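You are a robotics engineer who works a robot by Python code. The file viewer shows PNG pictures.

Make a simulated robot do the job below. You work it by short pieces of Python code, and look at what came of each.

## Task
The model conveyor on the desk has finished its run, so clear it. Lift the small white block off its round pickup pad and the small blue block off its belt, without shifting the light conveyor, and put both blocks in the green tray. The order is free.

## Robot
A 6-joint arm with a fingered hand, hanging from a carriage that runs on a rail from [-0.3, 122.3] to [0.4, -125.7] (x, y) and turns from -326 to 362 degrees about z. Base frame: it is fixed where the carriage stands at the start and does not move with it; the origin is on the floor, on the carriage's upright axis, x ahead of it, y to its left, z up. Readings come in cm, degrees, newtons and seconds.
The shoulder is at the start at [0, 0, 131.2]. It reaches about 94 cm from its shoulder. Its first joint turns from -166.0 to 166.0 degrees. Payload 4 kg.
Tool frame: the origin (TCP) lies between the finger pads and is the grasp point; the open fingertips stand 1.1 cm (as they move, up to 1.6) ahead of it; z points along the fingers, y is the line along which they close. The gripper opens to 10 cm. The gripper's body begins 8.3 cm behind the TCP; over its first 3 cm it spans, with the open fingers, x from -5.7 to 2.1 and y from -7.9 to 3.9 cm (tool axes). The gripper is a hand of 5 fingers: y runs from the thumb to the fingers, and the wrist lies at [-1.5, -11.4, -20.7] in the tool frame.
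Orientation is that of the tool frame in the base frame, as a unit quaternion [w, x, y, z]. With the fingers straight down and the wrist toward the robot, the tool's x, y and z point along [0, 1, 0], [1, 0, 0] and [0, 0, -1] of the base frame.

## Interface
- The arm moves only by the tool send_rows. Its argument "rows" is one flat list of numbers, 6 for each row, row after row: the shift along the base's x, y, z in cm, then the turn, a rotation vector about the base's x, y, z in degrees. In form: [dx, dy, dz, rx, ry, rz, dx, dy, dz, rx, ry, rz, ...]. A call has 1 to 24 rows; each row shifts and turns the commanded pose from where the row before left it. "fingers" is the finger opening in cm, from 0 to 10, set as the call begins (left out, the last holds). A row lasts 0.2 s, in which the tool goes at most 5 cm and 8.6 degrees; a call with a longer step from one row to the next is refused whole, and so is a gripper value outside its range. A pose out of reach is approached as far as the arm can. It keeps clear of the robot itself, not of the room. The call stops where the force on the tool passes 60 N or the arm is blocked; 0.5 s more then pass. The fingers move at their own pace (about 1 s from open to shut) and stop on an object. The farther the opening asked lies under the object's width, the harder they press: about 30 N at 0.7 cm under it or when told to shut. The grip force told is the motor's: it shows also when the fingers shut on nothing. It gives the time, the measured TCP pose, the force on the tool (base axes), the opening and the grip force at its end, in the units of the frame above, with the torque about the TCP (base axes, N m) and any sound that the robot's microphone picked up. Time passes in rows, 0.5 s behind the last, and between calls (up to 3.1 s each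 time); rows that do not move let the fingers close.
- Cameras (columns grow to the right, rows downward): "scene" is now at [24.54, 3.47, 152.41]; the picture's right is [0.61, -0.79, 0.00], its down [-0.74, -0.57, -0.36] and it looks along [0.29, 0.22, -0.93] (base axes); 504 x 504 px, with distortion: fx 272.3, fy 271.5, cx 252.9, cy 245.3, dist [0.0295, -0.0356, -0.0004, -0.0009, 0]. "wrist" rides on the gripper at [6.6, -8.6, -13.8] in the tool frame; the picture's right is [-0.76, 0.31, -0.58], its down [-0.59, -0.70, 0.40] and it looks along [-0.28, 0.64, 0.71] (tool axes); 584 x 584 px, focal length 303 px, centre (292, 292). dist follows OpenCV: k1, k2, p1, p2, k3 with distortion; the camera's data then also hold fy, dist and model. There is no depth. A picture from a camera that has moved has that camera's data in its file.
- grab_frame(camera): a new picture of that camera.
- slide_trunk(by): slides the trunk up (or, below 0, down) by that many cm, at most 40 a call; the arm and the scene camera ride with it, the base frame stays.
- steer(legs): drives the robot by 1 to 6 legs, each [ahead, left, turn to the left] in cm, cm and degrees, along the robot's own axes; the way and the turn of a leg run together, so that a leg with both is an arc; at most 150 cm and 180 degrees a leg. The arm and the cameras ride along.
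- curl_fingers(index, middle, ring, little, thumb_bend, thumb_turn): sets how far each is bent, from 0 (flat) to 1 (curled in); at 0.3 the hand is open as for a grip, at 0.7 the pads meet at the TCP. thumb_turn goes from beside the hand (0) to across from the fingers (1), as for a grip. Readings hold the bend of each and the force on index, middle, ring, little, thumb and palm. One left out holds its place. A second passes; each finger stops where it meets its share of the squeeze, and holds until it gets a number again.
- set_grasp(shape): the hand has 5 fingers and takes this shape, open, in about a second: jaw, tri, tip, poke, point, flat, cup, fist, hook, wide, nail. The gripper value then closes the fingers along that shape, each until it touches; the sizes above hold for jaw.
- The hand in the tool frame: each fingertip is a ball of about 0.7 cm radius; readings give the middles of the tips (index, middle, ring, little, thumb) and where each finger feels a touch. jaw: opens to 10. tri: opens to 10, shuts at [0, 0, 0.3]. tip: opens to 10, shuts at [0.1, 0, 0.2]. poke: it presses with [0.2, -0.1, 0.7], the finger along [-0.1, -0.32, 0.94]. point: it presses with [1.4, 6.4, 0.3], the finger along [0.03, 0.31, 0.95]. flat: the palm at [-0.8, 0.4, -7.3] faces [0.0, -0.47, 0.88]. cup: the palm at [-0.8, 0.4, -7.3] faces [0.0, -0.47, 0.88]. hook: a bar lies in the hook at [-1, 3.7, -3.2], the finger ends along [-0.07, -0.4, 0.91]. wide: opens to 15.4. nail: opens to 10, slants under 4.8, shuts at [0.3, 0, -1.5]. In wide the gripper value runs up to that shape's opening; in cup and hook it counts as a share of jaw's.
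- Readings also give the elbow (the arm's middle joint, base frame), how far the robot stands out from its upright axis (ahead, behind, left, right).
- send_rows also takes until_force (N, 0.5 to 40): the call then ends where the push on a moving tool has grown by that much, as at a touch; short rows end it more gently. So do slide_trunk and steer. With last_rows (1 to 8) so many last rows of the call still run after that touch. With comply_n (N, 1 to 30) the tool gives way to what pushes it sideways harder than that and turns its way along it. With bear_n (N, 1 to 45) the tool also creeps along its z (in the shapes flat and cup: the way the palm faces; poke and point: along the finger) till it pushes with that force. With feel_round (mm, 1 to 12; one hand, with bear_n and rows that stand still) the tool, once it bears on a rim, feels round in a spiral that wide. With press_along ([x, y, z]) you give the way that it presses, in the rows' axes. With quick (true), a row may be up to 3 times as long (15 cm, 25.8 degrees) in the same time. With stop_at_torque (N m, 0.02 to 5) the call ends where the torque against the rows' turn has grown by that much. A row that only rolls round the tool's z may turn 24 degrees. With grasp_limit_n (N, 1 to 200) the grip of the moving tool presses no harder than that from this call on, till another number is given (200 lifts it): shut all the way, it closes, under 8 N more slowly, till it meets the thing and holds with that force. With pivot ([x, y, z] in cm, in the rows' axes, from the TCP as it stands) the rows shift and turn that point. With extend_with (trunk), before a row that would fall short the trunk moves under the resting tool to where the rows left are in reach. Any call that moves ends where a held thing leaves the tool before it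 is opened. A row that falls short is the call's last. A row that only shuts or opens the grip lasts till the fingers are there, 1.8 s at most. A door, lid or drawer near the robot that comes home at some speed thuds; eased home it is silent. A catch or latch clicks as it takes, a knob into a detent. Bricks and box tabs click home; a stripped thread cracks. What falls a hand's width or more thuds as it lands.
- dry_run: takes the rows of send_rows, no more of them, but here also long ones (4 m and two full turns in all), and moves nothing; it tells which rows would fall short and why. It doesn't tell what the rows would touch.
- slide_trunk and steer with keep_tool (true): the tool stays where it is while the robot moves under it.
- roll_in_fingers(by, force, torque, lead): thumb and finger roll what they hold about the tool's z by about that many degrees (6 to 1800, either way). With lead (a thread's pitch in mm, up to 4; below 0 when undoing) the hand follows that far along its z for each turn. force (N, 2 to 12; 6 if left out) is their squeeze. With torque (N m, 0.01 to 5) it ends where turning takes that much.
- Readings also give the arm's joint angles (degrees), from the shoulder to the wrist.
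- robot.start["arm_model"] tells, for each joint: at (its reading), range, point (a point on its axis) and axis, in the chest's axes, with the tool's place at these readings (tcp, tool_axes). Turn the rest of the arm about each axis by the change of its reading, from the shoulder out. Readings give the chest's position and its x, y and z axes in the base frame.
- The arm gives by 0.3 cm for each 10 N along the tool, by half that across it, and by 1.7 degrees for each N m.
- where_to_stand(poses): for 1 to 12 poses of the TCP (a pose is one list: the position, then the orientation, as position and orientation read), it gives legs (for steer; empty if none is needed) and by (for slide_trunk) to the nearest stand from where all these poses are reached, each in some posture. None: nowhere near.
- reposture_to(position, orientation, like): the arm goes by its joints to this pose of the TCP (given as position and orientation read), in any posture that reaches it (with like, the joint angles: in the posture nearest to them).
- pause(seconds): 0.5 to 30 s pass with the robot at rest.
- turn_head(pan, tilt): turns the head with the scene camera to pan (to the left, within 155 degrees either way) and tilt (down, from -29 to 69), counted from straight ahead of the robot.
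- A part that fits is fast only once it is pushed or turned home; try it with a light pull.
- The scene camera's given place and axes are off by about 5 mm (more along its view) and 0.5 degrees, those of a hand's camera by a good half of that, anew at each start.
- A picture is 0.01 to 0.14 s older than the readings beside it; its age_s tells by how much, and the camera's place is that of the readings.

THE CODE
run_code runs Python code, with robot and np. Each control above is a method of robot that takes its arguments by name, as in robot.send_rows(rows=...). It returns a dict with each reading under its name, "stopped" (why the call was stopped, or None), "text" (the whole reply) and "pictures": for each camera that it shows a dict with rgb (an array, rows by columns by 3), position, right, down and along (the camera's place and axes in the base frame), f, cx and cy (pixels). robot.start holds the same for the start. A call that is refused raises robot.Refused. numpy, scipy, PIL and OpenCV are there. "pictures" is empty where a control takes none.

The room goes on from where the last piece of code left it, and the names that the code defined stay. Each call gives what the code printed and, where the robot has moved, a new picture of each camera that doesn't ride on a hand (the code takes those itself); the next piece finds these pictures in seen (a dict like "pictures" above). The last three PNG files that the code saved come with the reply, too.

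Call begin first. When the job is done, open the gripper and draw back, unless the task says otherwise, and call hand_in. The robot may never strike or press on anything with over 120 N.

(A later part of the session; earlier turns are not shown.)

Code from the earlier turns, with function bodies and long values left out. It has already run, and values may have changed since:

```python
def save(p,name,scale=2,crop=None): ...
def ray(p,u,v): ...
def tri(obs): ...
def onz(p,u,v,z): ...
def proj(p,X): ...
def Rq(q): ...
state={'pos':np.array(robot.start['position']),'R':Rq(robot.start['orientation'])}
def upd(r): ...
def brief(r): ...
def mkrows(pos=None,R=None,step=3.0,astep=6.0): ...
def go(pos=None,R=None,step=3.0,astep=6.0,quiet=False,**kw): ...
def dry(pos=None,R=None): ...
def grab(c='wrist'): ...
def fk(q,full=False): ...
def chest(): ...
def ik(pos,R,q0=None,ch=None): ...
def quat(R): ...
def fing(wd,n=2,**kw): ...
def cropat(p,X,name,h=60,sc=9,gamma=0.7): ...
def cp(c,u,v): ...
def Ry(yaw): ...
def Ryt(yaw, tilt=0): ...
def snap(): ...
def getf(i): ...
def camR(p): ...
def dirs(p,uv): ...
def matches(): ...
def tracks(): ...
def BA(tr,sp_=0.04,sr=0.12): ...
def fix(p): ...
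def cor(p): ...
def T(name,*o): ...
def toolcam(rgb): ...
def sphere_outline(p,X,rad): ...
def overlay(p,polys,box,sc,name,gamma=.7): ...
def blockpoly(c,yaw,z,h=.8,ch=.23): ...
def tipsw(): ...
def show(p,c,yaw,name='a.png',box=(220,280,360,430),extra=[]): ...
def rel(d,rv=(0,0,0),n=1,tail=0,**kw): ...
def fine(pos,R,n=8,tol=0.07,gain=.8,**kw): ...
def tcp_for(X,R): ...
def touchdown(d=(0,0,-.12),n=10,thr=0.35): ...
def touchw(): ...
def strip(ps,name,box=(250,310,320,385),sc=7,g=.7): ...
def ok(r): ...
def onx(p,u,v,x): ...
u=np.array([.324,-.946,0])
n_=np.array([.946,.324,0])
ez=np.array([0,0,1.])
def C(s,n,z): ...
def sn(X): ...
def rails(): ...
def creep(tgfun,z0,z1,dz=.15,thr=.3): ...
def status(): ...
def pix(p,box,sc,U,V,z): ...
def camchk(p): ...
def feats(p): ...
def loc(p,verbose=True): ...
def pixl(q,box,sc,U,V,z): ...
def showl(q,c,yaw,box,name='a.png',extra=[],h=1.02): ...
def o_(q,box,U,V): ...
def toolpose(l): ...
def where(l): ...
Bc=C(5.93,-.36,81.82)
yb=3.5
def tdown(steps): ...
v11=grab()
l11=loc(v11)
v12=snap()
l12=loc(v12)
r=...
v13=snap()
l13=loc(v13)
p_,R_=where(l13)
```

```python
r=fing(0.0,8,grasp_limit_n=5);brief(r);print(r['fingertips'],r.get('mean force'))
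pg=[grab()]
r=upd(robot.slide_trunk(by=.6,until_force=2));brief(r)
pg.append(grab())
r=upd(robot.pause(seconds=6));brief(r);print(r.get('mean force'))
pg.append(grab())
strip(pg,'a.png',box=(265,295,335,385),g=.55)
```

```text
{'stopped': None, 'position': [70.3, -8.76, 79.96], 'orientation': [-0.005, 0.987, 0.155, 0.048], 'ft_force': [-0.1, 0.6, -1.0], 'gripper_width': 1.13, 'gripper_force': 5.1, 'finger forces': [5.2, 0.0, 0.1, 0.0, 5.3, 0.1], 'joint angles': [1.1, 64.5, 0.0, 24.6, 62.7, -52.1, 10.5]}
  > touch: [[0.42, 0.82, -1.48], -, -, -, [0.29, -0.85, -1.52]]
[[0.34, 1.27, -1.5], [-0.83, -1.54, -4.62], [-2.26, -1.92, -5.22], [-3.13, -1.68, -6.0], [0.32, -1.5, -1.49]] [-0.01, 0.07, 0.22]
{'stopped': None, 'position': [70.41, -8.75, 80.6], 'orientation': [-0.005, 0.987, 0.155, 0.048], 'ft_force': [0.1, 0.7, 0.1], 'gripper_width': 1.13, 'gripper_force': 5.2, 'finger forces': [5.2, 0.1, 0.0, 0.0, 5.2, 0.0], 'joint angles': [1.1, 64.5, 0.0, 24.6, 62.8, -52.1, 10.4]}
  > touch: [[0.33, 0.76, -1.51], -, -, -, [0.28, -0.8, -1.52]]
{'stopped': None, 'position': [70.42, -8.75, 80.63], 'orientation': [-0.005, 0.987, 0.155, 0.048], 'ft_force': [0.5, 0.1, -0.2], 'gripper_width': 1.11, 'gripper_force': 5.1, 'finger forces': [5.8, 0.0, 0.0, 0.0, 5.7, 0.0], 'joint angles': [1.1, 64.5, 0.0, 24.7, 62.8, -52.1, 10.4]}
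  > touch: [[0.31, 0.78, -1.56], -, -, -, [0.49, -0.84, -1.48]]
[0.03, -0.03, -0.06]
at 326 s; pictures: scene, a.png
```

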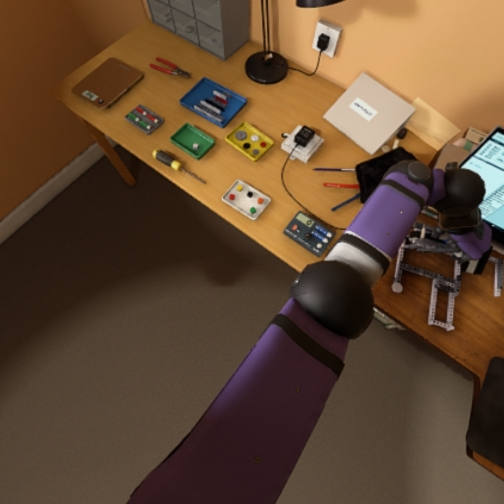

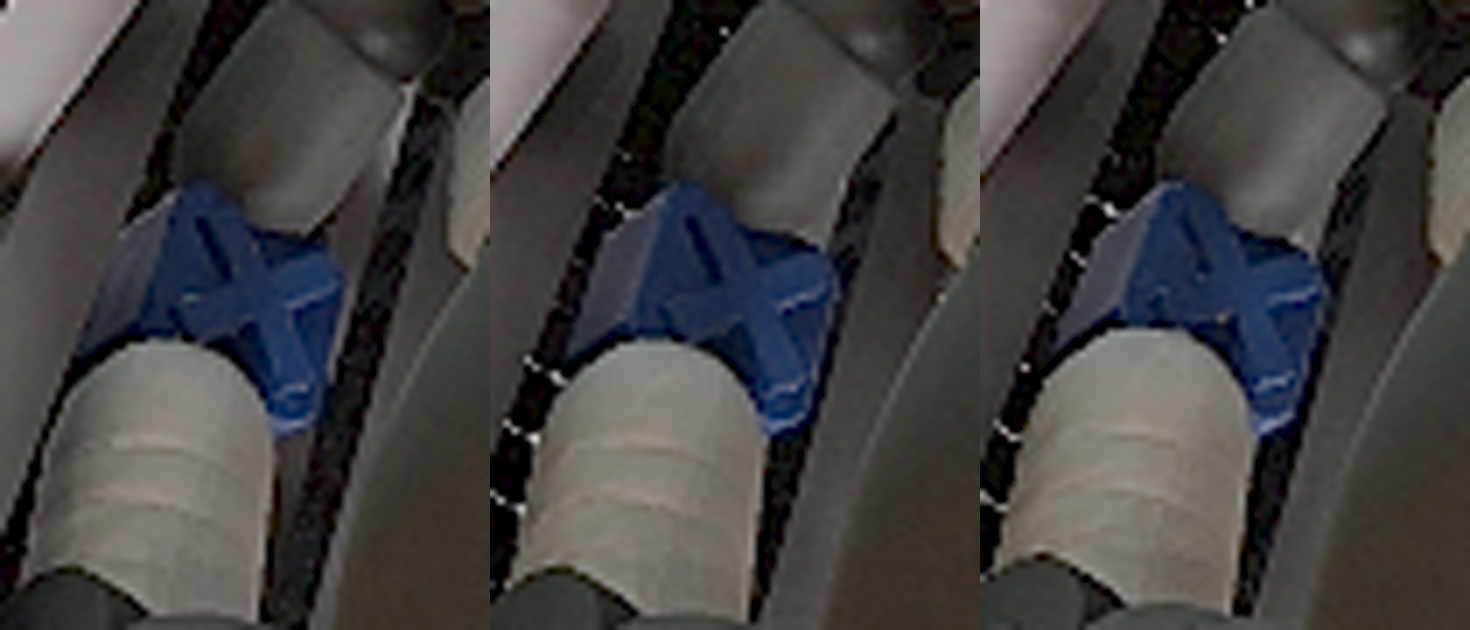

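```python
pg=pg[-1:]
for i in range(2):
    r=upd(robot.pause(seconds=6));print(r['finger forces'],r['touch'],r['fingertips'][0],r['fingertips'][4],r.get('mean force'))
    pg.append(grab())
strip(pg,'a.png',box=(265,295,335,385),g=.55)
```

```text
[5.4, 0.1, 0.1, 0.0, 5.4, 0.0] [[0.3, 0.72, -1.51], None, None, None, [0.24, -0.73, -1.54]] [0.43, 1.22, -1.48] [0.33, -1.37, -1.48] [0.13, 0.01, -0.09]
[5.9, 0.0, 0.0, 0.1, 5.9, 0.1] [[0.31, 0.77, -1.46], None, None, None, [0.26, -0.76, -1.38]] [0.43, 1.22, -1.48] [0.33, -1.37, -1.48] [0.06, 0.06, -0.1]
at 338 s; pictures: scene, a.png
```

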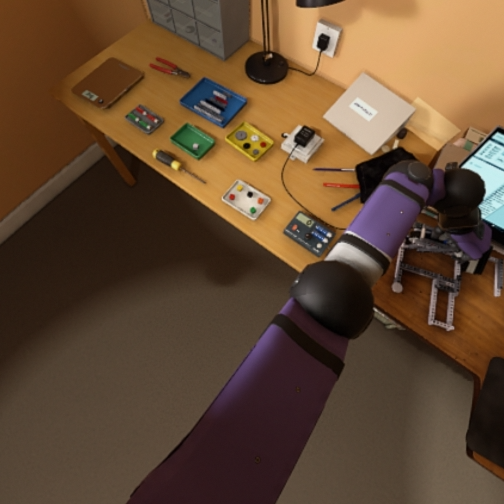

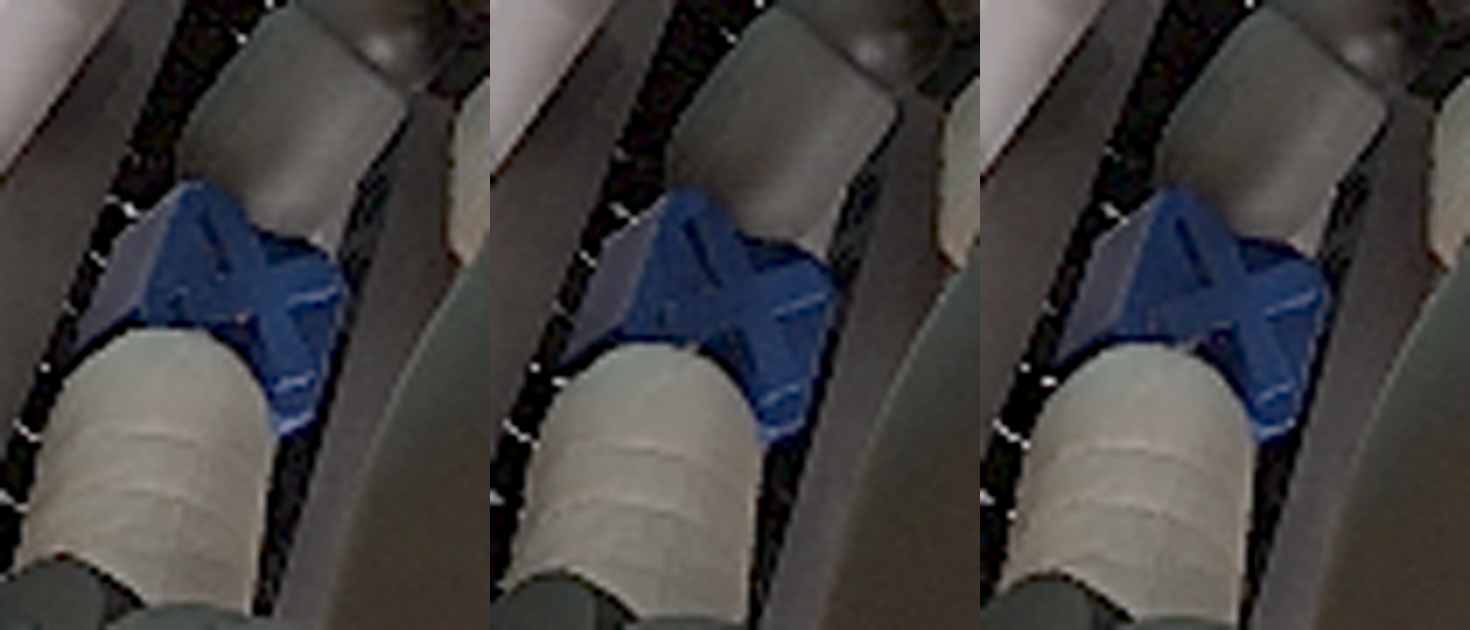

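```python
pg=pg[-1:]
r=upd(robot.slide_trunk(by=4.2,until_force=3));brief(r)
v14=grab();pg.append(v14);l14=loc(v14)
overlay(l14,[([proj(l14,X) for X in L],(255,255,0)) for L in rails()],(170,260,350,480),5,'b.png')
if ok(r): r=upd(robot.steer(legs=[[0,32,0]],until_force=10));brief(r)
if ok(r): r=upd(robot.slide_trunk(by=-12,until_force=10));brief(r);print(r['chest position'],r['robot x, y, heading'])
pg.append(grab());strip(pg,'a.png',box=(265,295,335,385),g=.55)
```

```text
{'stopped': None, 'position': [70.52, -8.86, 84.8], 'orientation': [-0.005, 0.987, 0.156, 0.048], 'ft_force': [0.1, -1.2, -0.6], 'gripper_width': 1.05, 'gripper_force': 5.1, 'finger forces': [6.0, 0.1, 0.0, 0.0, 6.1, 0.0], 'joint angles': [1.1, 64.7, 0.0, 24.7, 63.1, -52.2, 10.1]}
  > touch: [[0.28, 0.84, -1.6], -, -, -, [0.26, -0.86, -1.33]]
loc: n 280 inl 61 dx [ 0.02  0.08  0.04 -0.17  0.09 -0.14]
{'stopped': None, 'position': [70.21, 23.55, 84.99], 'orientation': [-0.005, 0.987, 0.153, 0.048], 'ft_force': [-0.1, 0.0, -0.3], 'gripper_width': 1.04, 'gripper_force': 4.8, 'finger forces': [5.5, 0.0, 0.0, 0.0, 5.5, 0.0], 'joint angles': [1.1, 64.7, 0.0, 24.7, 63.1, -52.2, 10.1]}
  > touch: [[0.23, 0.8, -1.4], -, -, -, [0.3, -0.8, -1.55]]
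{'stopped': None, 'position': [70.23, 23.72, 72.73], 'orientation': [-0.005, 0.987, 0.153, 0.048], 'ft_force': [-0.7, -0.3, 0.0], 'gripper_width': 1.05, 'gripper_force': 5.1, 'finger forces': [5.5, 0.0, 0.1, 0.0, 5.5, 0.0], 'joint angles': [1.1, 64.5, 0.0, 24.7, 62.8, -52.1, 10.4]}
  > touch: [[0.24, 0.81, -1.51], -, -, -, [0.32, -0.72, -1.46]]
[-0.11, 41.81, 109.97] [0.06, 41.76, -0.3]
at 357 s; pictures: scene, b.png, a.png
```

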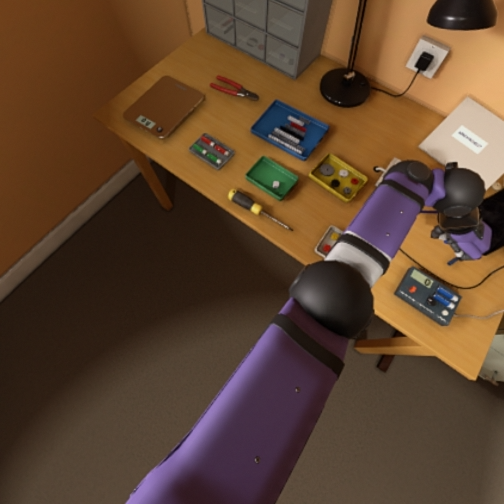

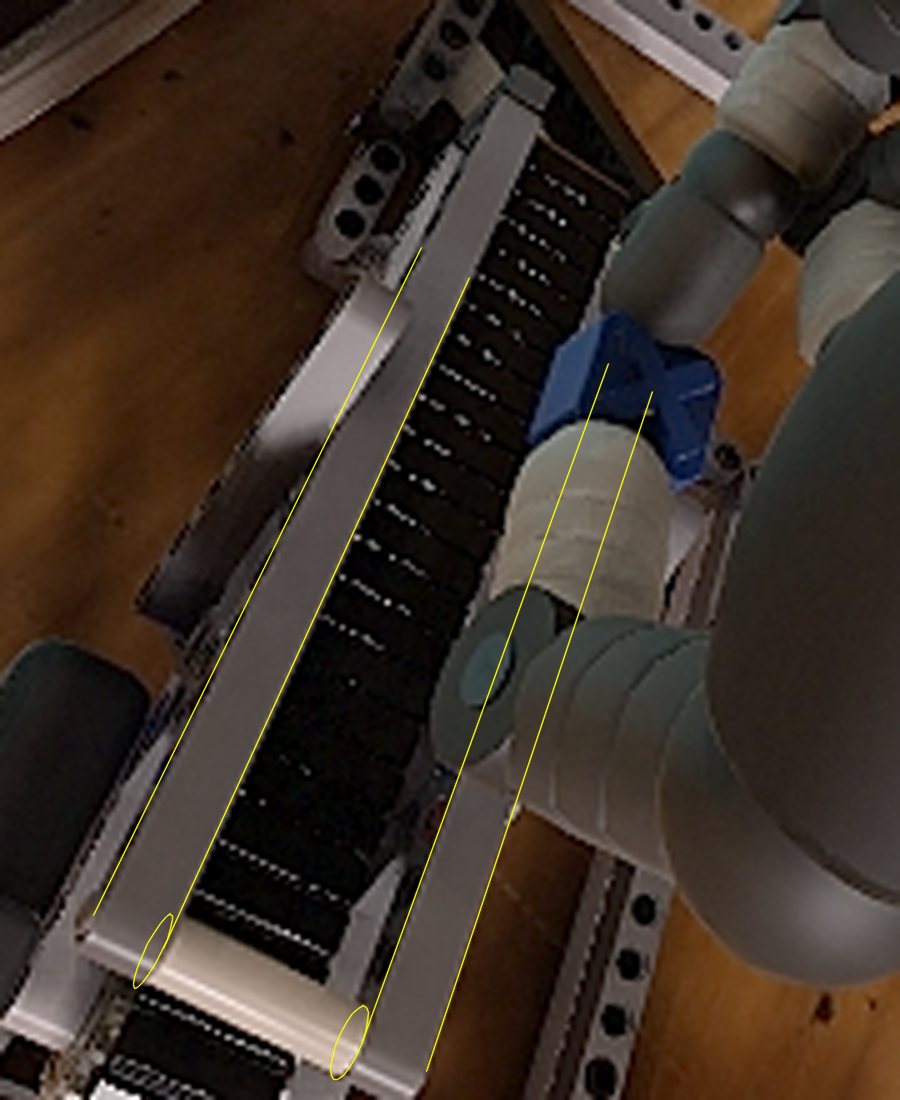

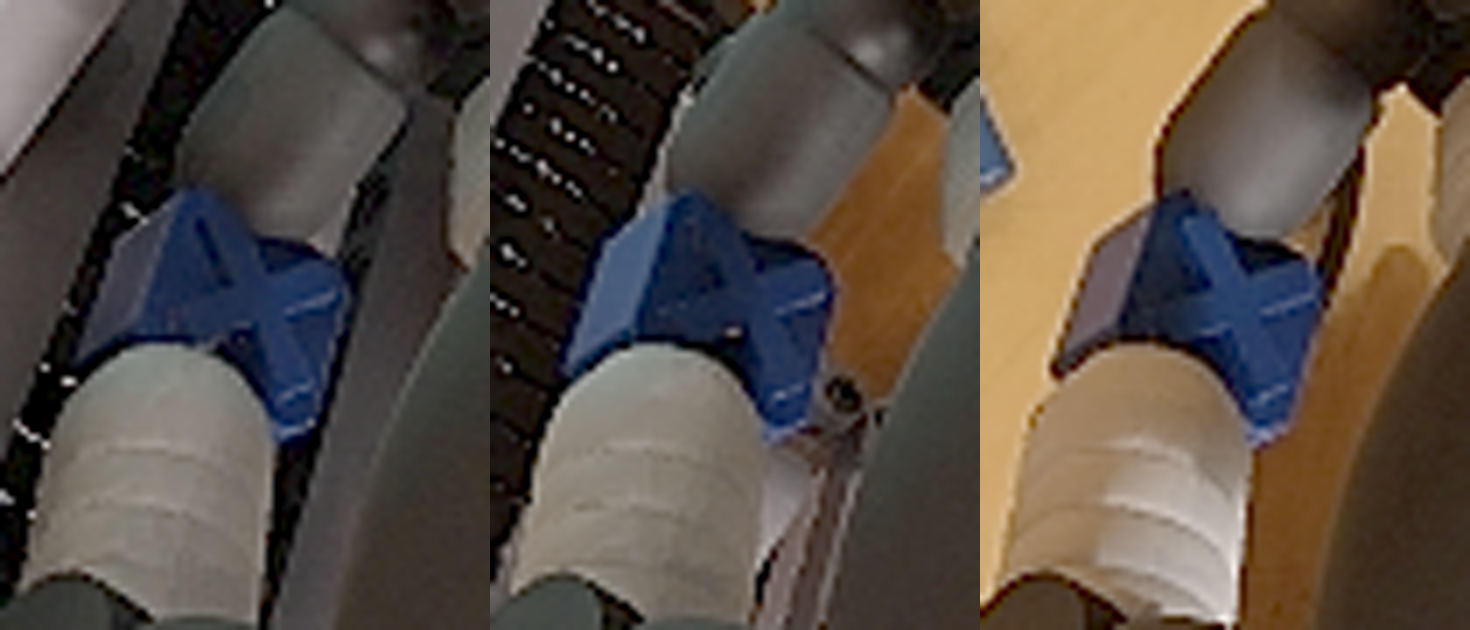

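```python
pg=pg[-1:]
r=upd(robot.steer(legs=[[0,44,0]],until_force=10));brief(r)
R7=Ryt(-70,3)
print(ik([66,68,63.4],R7),ik([66,68,68],R7))
if ok(r): r=go([65.9,68,67.5],R7,step=1,astep=3)
p=snap();pg.append(p);q=fix(p)
rim=[[68.95,74.74,65.6],[60.45,74.74,65.6],[60.4,62.3,65.6],[69,62.3,65.6],[68.95,74.74,65.6]]
overlay(q,[([proj(q,X) for X in rim],(255,255,0)),([proj(q,X) for X in blockpoly(np.array([66.1,68.1]),20,63.9)],(255,0,0))],(0,180,420,584),2.6,'b.png')
```

```text
{'stopped': None, 'position': [69.84, 64.58, 72.74], 'orientation': [-0.005, 0.988, 0.145, 0.048], 'ft_force': [0.3, 0.0, 0.9], 'gripper_width': 1.06, 'gripper_force': 4.7, 'finger forces': [5.7, 0.0, 0.0, 0.0, 5.5, 0.0], 'joint angles': [1.1, 64.6, 0.0, 24.5, 62.7, -52.1, 10.5]}
  > touch: [[0.42, 0.8, -1.53], -, -, -, [0.32, -0.84, -1.52]]
(array([ -2. ,  51.9,   0. ,  33.6,  61.8, -50.9,  11.5]), 0.0) (array([ -2.5,  53.6,   0. ,  39.4,  71.2, -53.9,   0.3]), 0.0)
{'stopped': None, 'position': [65.87, 67.98, 67.45], 'orientation': [-0.007, 0.985, 0.172, 0.026], 'ft_force': [-0.2, 1.2, 0.1], 'gripper_width': 1.06, 'gripper_force': 5.8, 'finger forces': [5.6, 0.1, 0.0, 0.1, 5.6, 0.0], 'joint angles': [-2.4, 53.1, 0.0, 39.4, 70.7, -54.1, 1.0]}
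  > touch: [[0.39, 0.81, -1.47], -, -, -, [0.33, -0.85, -1.5]]
at 368 s; pictures: scene, b.png
```

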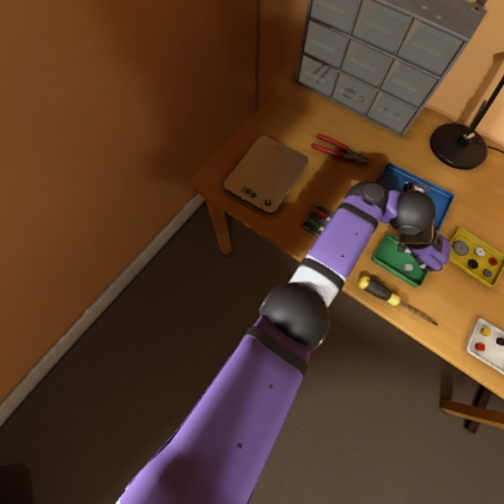

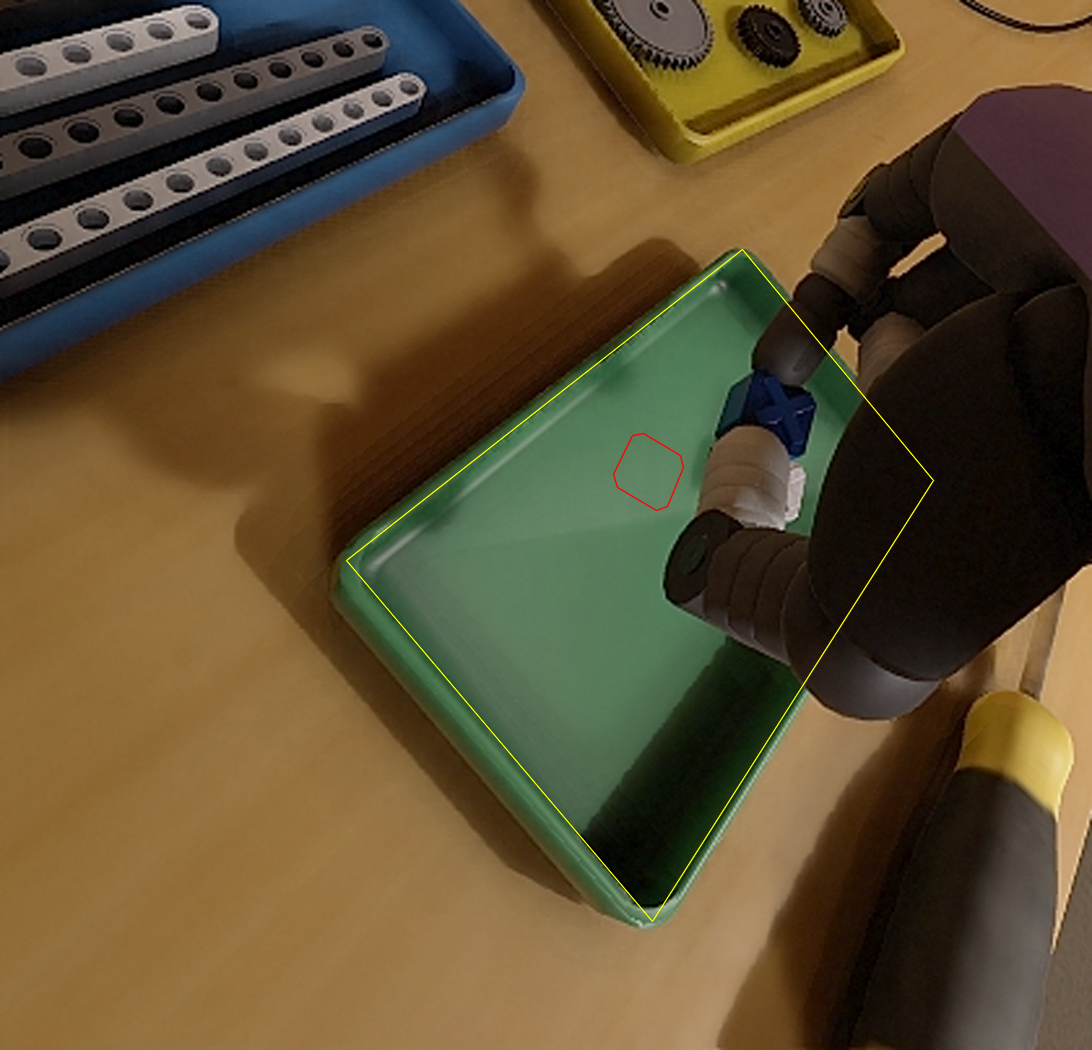

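```python
r=rel([0,0.1,-3.0],n=8,until_force=2.5);brief(r)
r=rel([0,0,63.45-state['pos'][2]],n=7,until_force=2);brief(r)
r=fing(2.5,5);brief(r)
r=rel([0,0,1.5],n=3);brief(r)
r=upd(robot.slide_trunk(by=9));brief(r)
p=snap();save(p,'b.png',2)
```

```text
{'stopped': None, 'position': [65.95, 67.76, 64.61], 'orientation': [-0.007, 0.985, 0.172, 0.026], 'ft_force': [-0.2, -0.1, 0.3], 'gripper_width': 1.06, 'gripper_force': 5.5, 'finger forces': [5.6, 0.0, 0.0, 0.0, 5.6, 0.0], 'joint angles': [-2.0, 52.1, 0.0, 35.5, 64.4, -52.2, 8.5]}
  > touch: [[0.45, 0.8, -1.52], -, -, -, [0.28, -0.87, -1.49]]
{'stopped': None, 'position': [65.78, 67.96, 63.36], 'orientation': [-0.007, 0.985, 0.171, 0.026], 'ft_force': [0.4, -0.5, 0.5], 'gripper_width': 1.11, 'gripper_force': 5.5, 'finger forces': [5.8, 0.0, 0.0, 0.0, 5.8, 0.0], 'joint angles': [-1.9, 51.6, 0.0, 34.1, 62.2, -51.4, 11.2]}
  > touch: [[0.39, 0.84, -1.45], -, -, -, [0.29, -0.76, -1.41]]
{'stopped': None, 'position': [65.77, 67.97, 63.33], 'orientation': [-0.007, 0.985, 0.172, 0.026], 'ft_force': [0.2, 0.4, 0.5], 'gripper_width': 2.61, 'gripper_force': 0.0, 'finger forces': [0.0, 0.1, 0.0, 0.0, 0.1, 0.1], 'joint angles': [-1.9, 51.6, 0.0, 34.1, 62.1, -51.4, 11.3]}
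{'stopped': None, 'position': [65.82, 68.15, 64.86], 'orientation': [-0.007, 0.985, 0.171, 0.026], 'ft_force': [1.7, 0.1, 0.4], 'gripper_width': 2.61, 'gripper_force': 0.1, 'finger forces': [0.0, 0.0, 0.1, 0.0, 0.0, 0.0], 'joint angles': [-2.2, 52.1, 0.0, 36.2, 65.4, -52.6, 7.5]}
{'stopped': None, 'position': [65.82, 68.16, 73.92], 'orientation': [-0.007, 0.985, 0.172, 0.026], 'ft_force': [-0.5, -1.3, 0.3], 'gripper_width': 2.61, 'gripper_force': 0.1, 'finger forces': [0.0, 0.0, 0.0, 0.1, 0.1, 0.0], 'joint angles': [-2.2, 52.1, 0.0, 36.6, 65.7, -52.7, 7.0]}
at 377 s; pictures: scene, b.png
```

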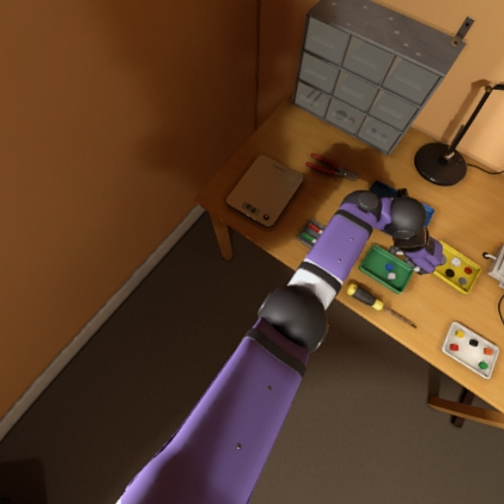

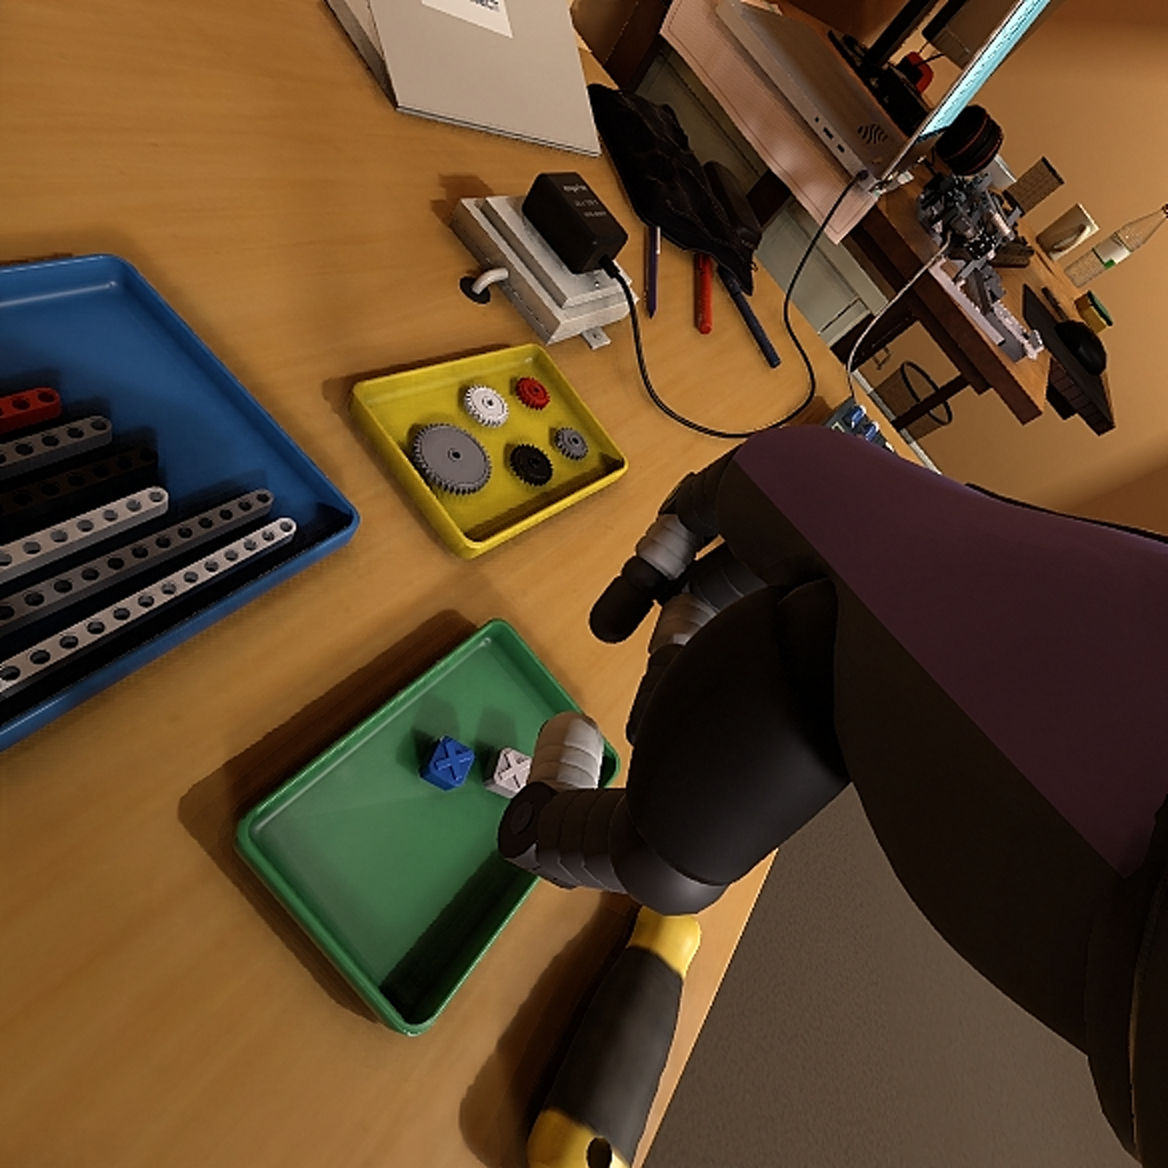

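```python
r=upd(robot.slide_trunk(by=24))
r=upd(robot.set_grasp(shape='jaw'));r=fing(10,2)
r=go([56,74,92],Ry(0),step=2,astep=4)
r=upd(robot.steer(legs=[[0,-84,0]]));brief(r);print(r['robot x, y, heading'])
r=go([56,-12,92],Ry(0),step=2,astep=4)
v15=snap();l15=loc(v15);save(v15,'b.png',2)
X,U=l15['inl'];S_=np.array([sn(x) for x in X])
conv=(X[:,2]>75.6)&(X[:,2]<83)&(X[:,0]<75)&(X[:,0]>50)&(X[:,1]<1)&(X[:,1]>-22)
E=np.array([proj(l15,x) for x in X])-U
print('conveyor pts',conv.sum(),E[conv].mean(0).round(2),'others',(~conv).sum(),E[~conv].mean(0).round(2))
overlay(l15,[([proj(l15,X) for X in L],(255,255,0)) for L in rails()]+[([proj(l15,X) for X in blockpoly(np.array([55.72,-5.94]),27,76.97,1.2,.7)],(255,0,0))],(100,200,330,450),4,'a.png')
```

```text
{'stopped': None, 'position': [55.87, 73.93, 91.95], 'orientation': [0.001, 0.705, 0.709, 0.0], 'ft_force': [0.0, 0.4, -0.4], 'gripper_width': 9.91, 'gripper_force': 0.2, 'finger forces': [0.0, 0.0, 0.1, 0.1, 0.0, 0.0], 'joint angles': [18.1, 16.7, 0.0, 87.7, -29.5, -66.1, 11.5]}
{'stopped': None, 'position': [56.31, -7.46, 91.95], 'orientation': [0.0, 0.701, 0.713, 0.0], 'ft_force': [-0.6, 0.3, -0.6], 'gripper_width': 9.91, 'gripper_force': 0.1, 'finger forces': [0.0, 0.0, 0.1, 0.0, 0.0, 0.0], 'joint angles': [18.2, 16.9, 0.0, 87.5, -29.8, -66.1, 11.8]}
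[-0.29, 2.22, -0.3]
{'stopped': None, 'position': [56.23, -11.92, 92.12], 'orientation': [0.001, 0.705, 0.709, 0.0], 'ft_force': [-0.2, -0.5, -0.2], 'gripper_width': 9.91, 'gripper_force': 0.0, 'finger forces': [0.0, 0.0, 0.0, 0.0, 0.0, 0.0], 'joint angles': [24.4, 19.3, 0.0, 84.3, -36.6, -64.7, 13.5]}
loc: n 936 inl 511 dx [-0.03 -0.04  0.08  0.01  0.01  0.08]
conveyor pts 49 [-0.02 -0.08] others 462 [-0.01  0.01]
at 392 s; pictures: scene, b.png, a.png
```

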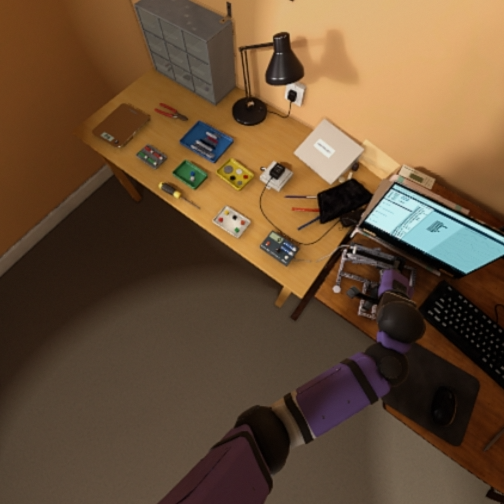

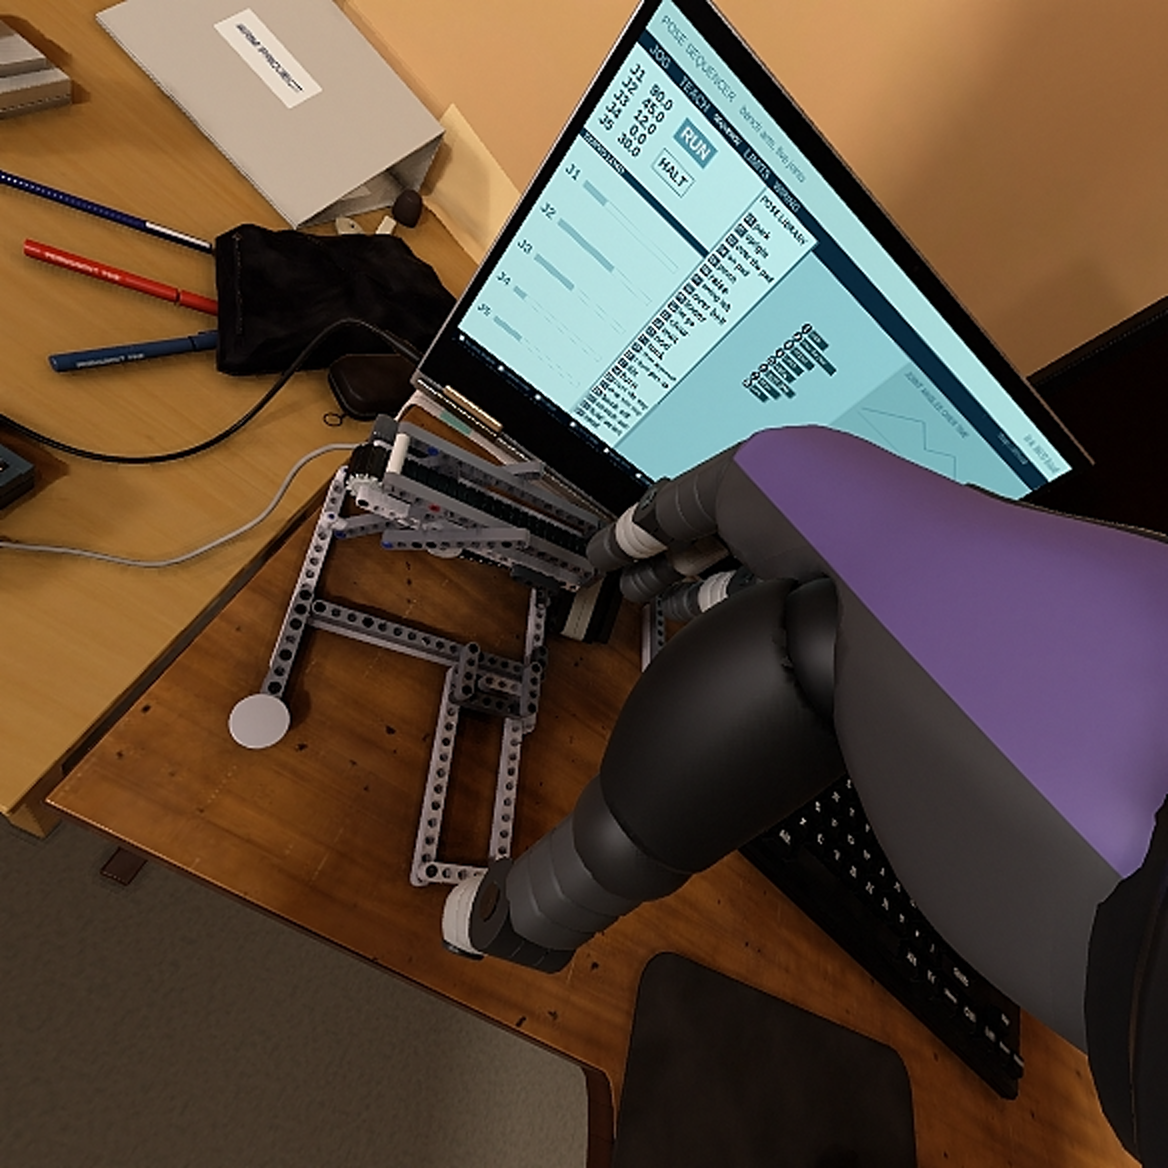

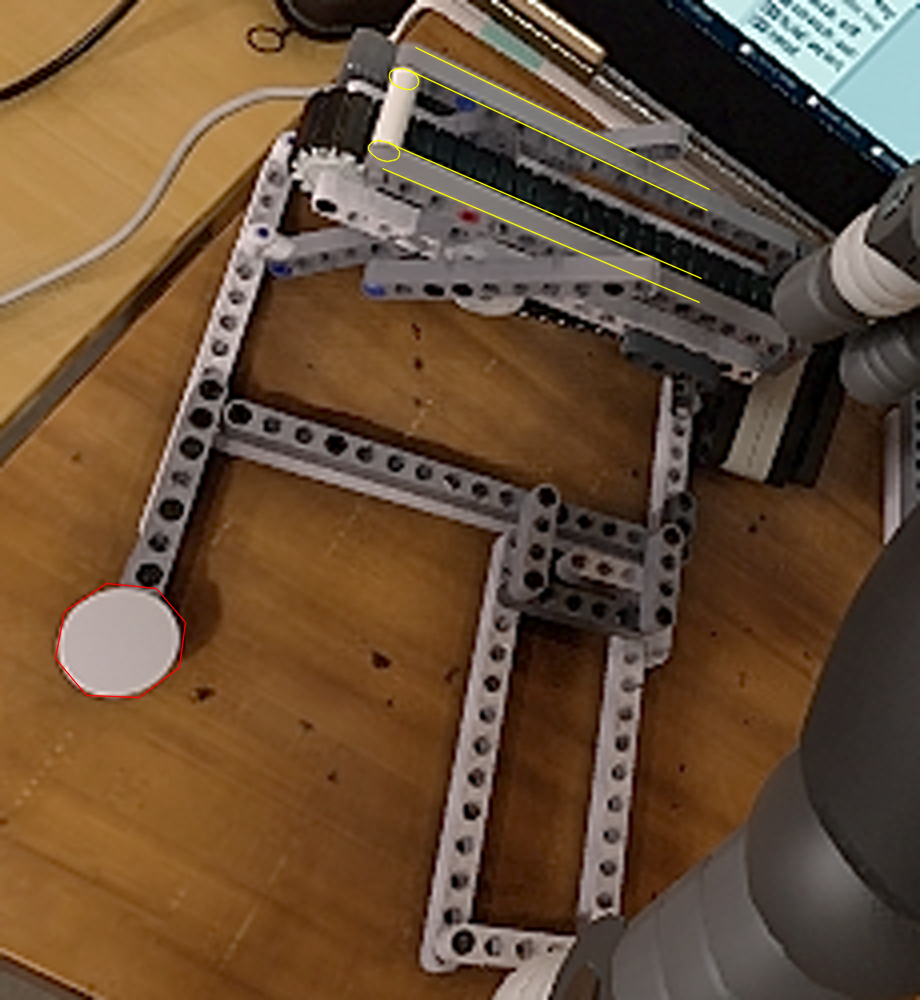

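```python
r=upd(robot.slide_trunk(by=5))
r=go([48,2,95],Ry(0),step=2,quiet=True)
r=upd(robot.steer(legs=[[0,48,0]]));brief(r)
p=snap();save(p,'b.png',2)
```

```text
{'stopped': None, 'position': [47.85, 50.97, 95.33], 'orientation': [0.001, 0.707, 0.707, 0.0], 'ft_force': [-0.6, -0.1, 0.0], 'gripper_width': 9.91, 'gripper_force': 0.1, 'finger forces': [0.0, 0.0, 0.1, 0.0, 0.0, 0.1], 'joint angles': [2.6, 0.6, 0.0, 105.5, -4.4, -68.9, 2.0]}
at 399 s; pictures: scene, b.png
```

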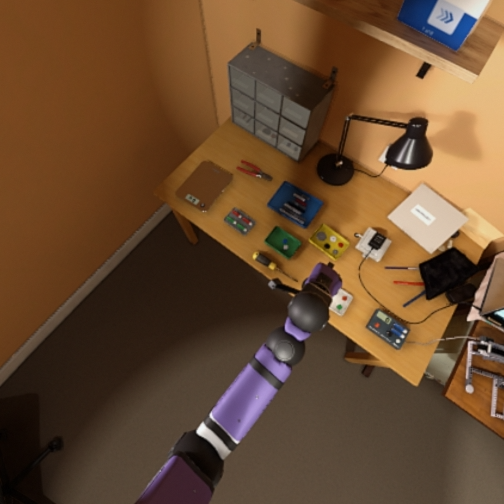

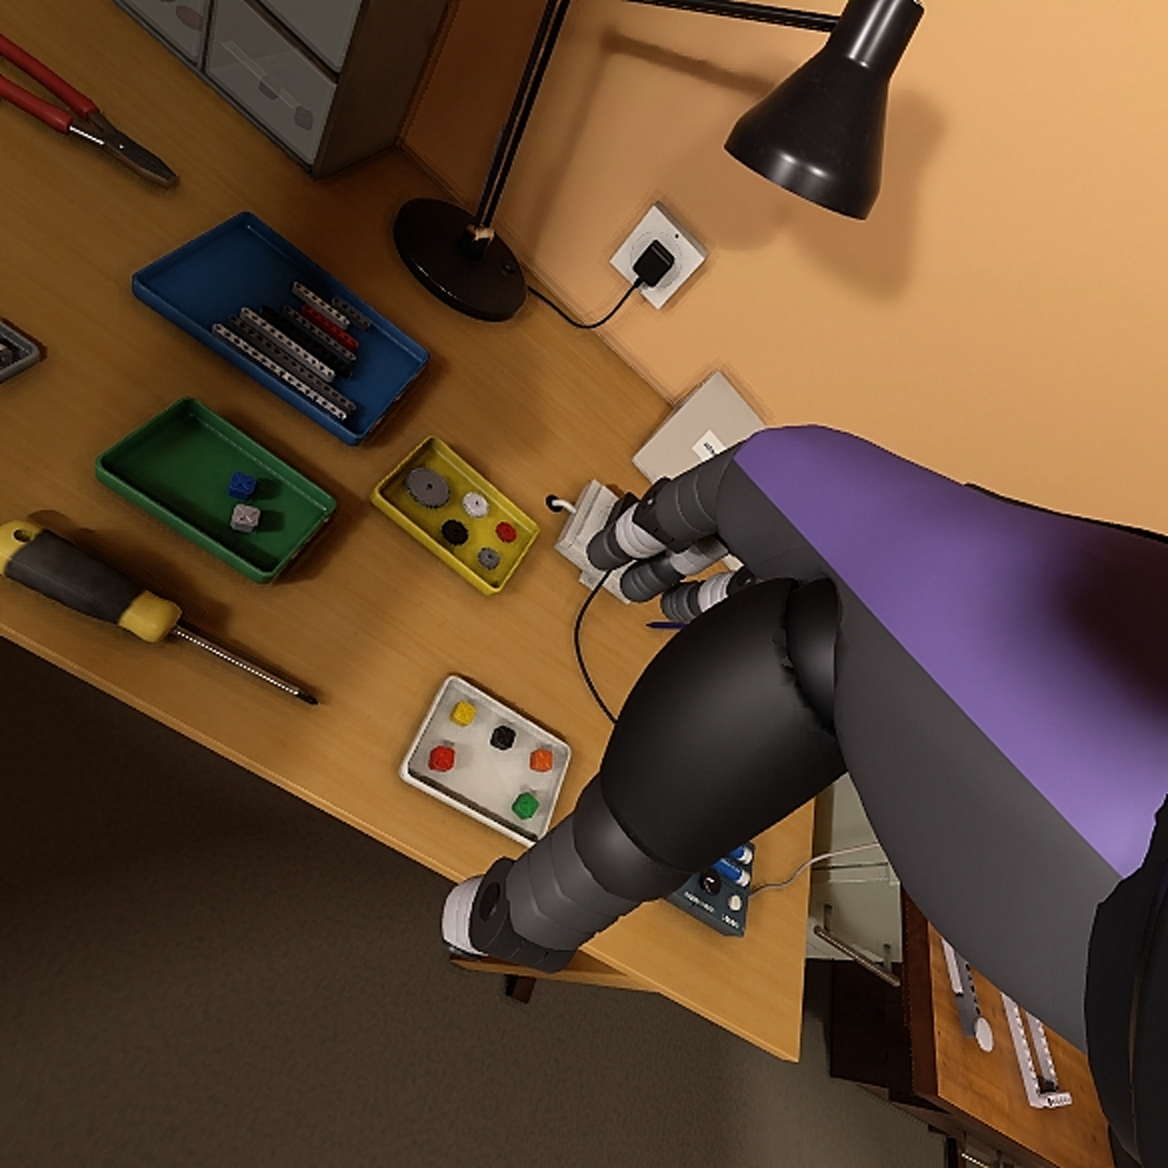

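Request:
hand_in()

```text
Handed in.
```

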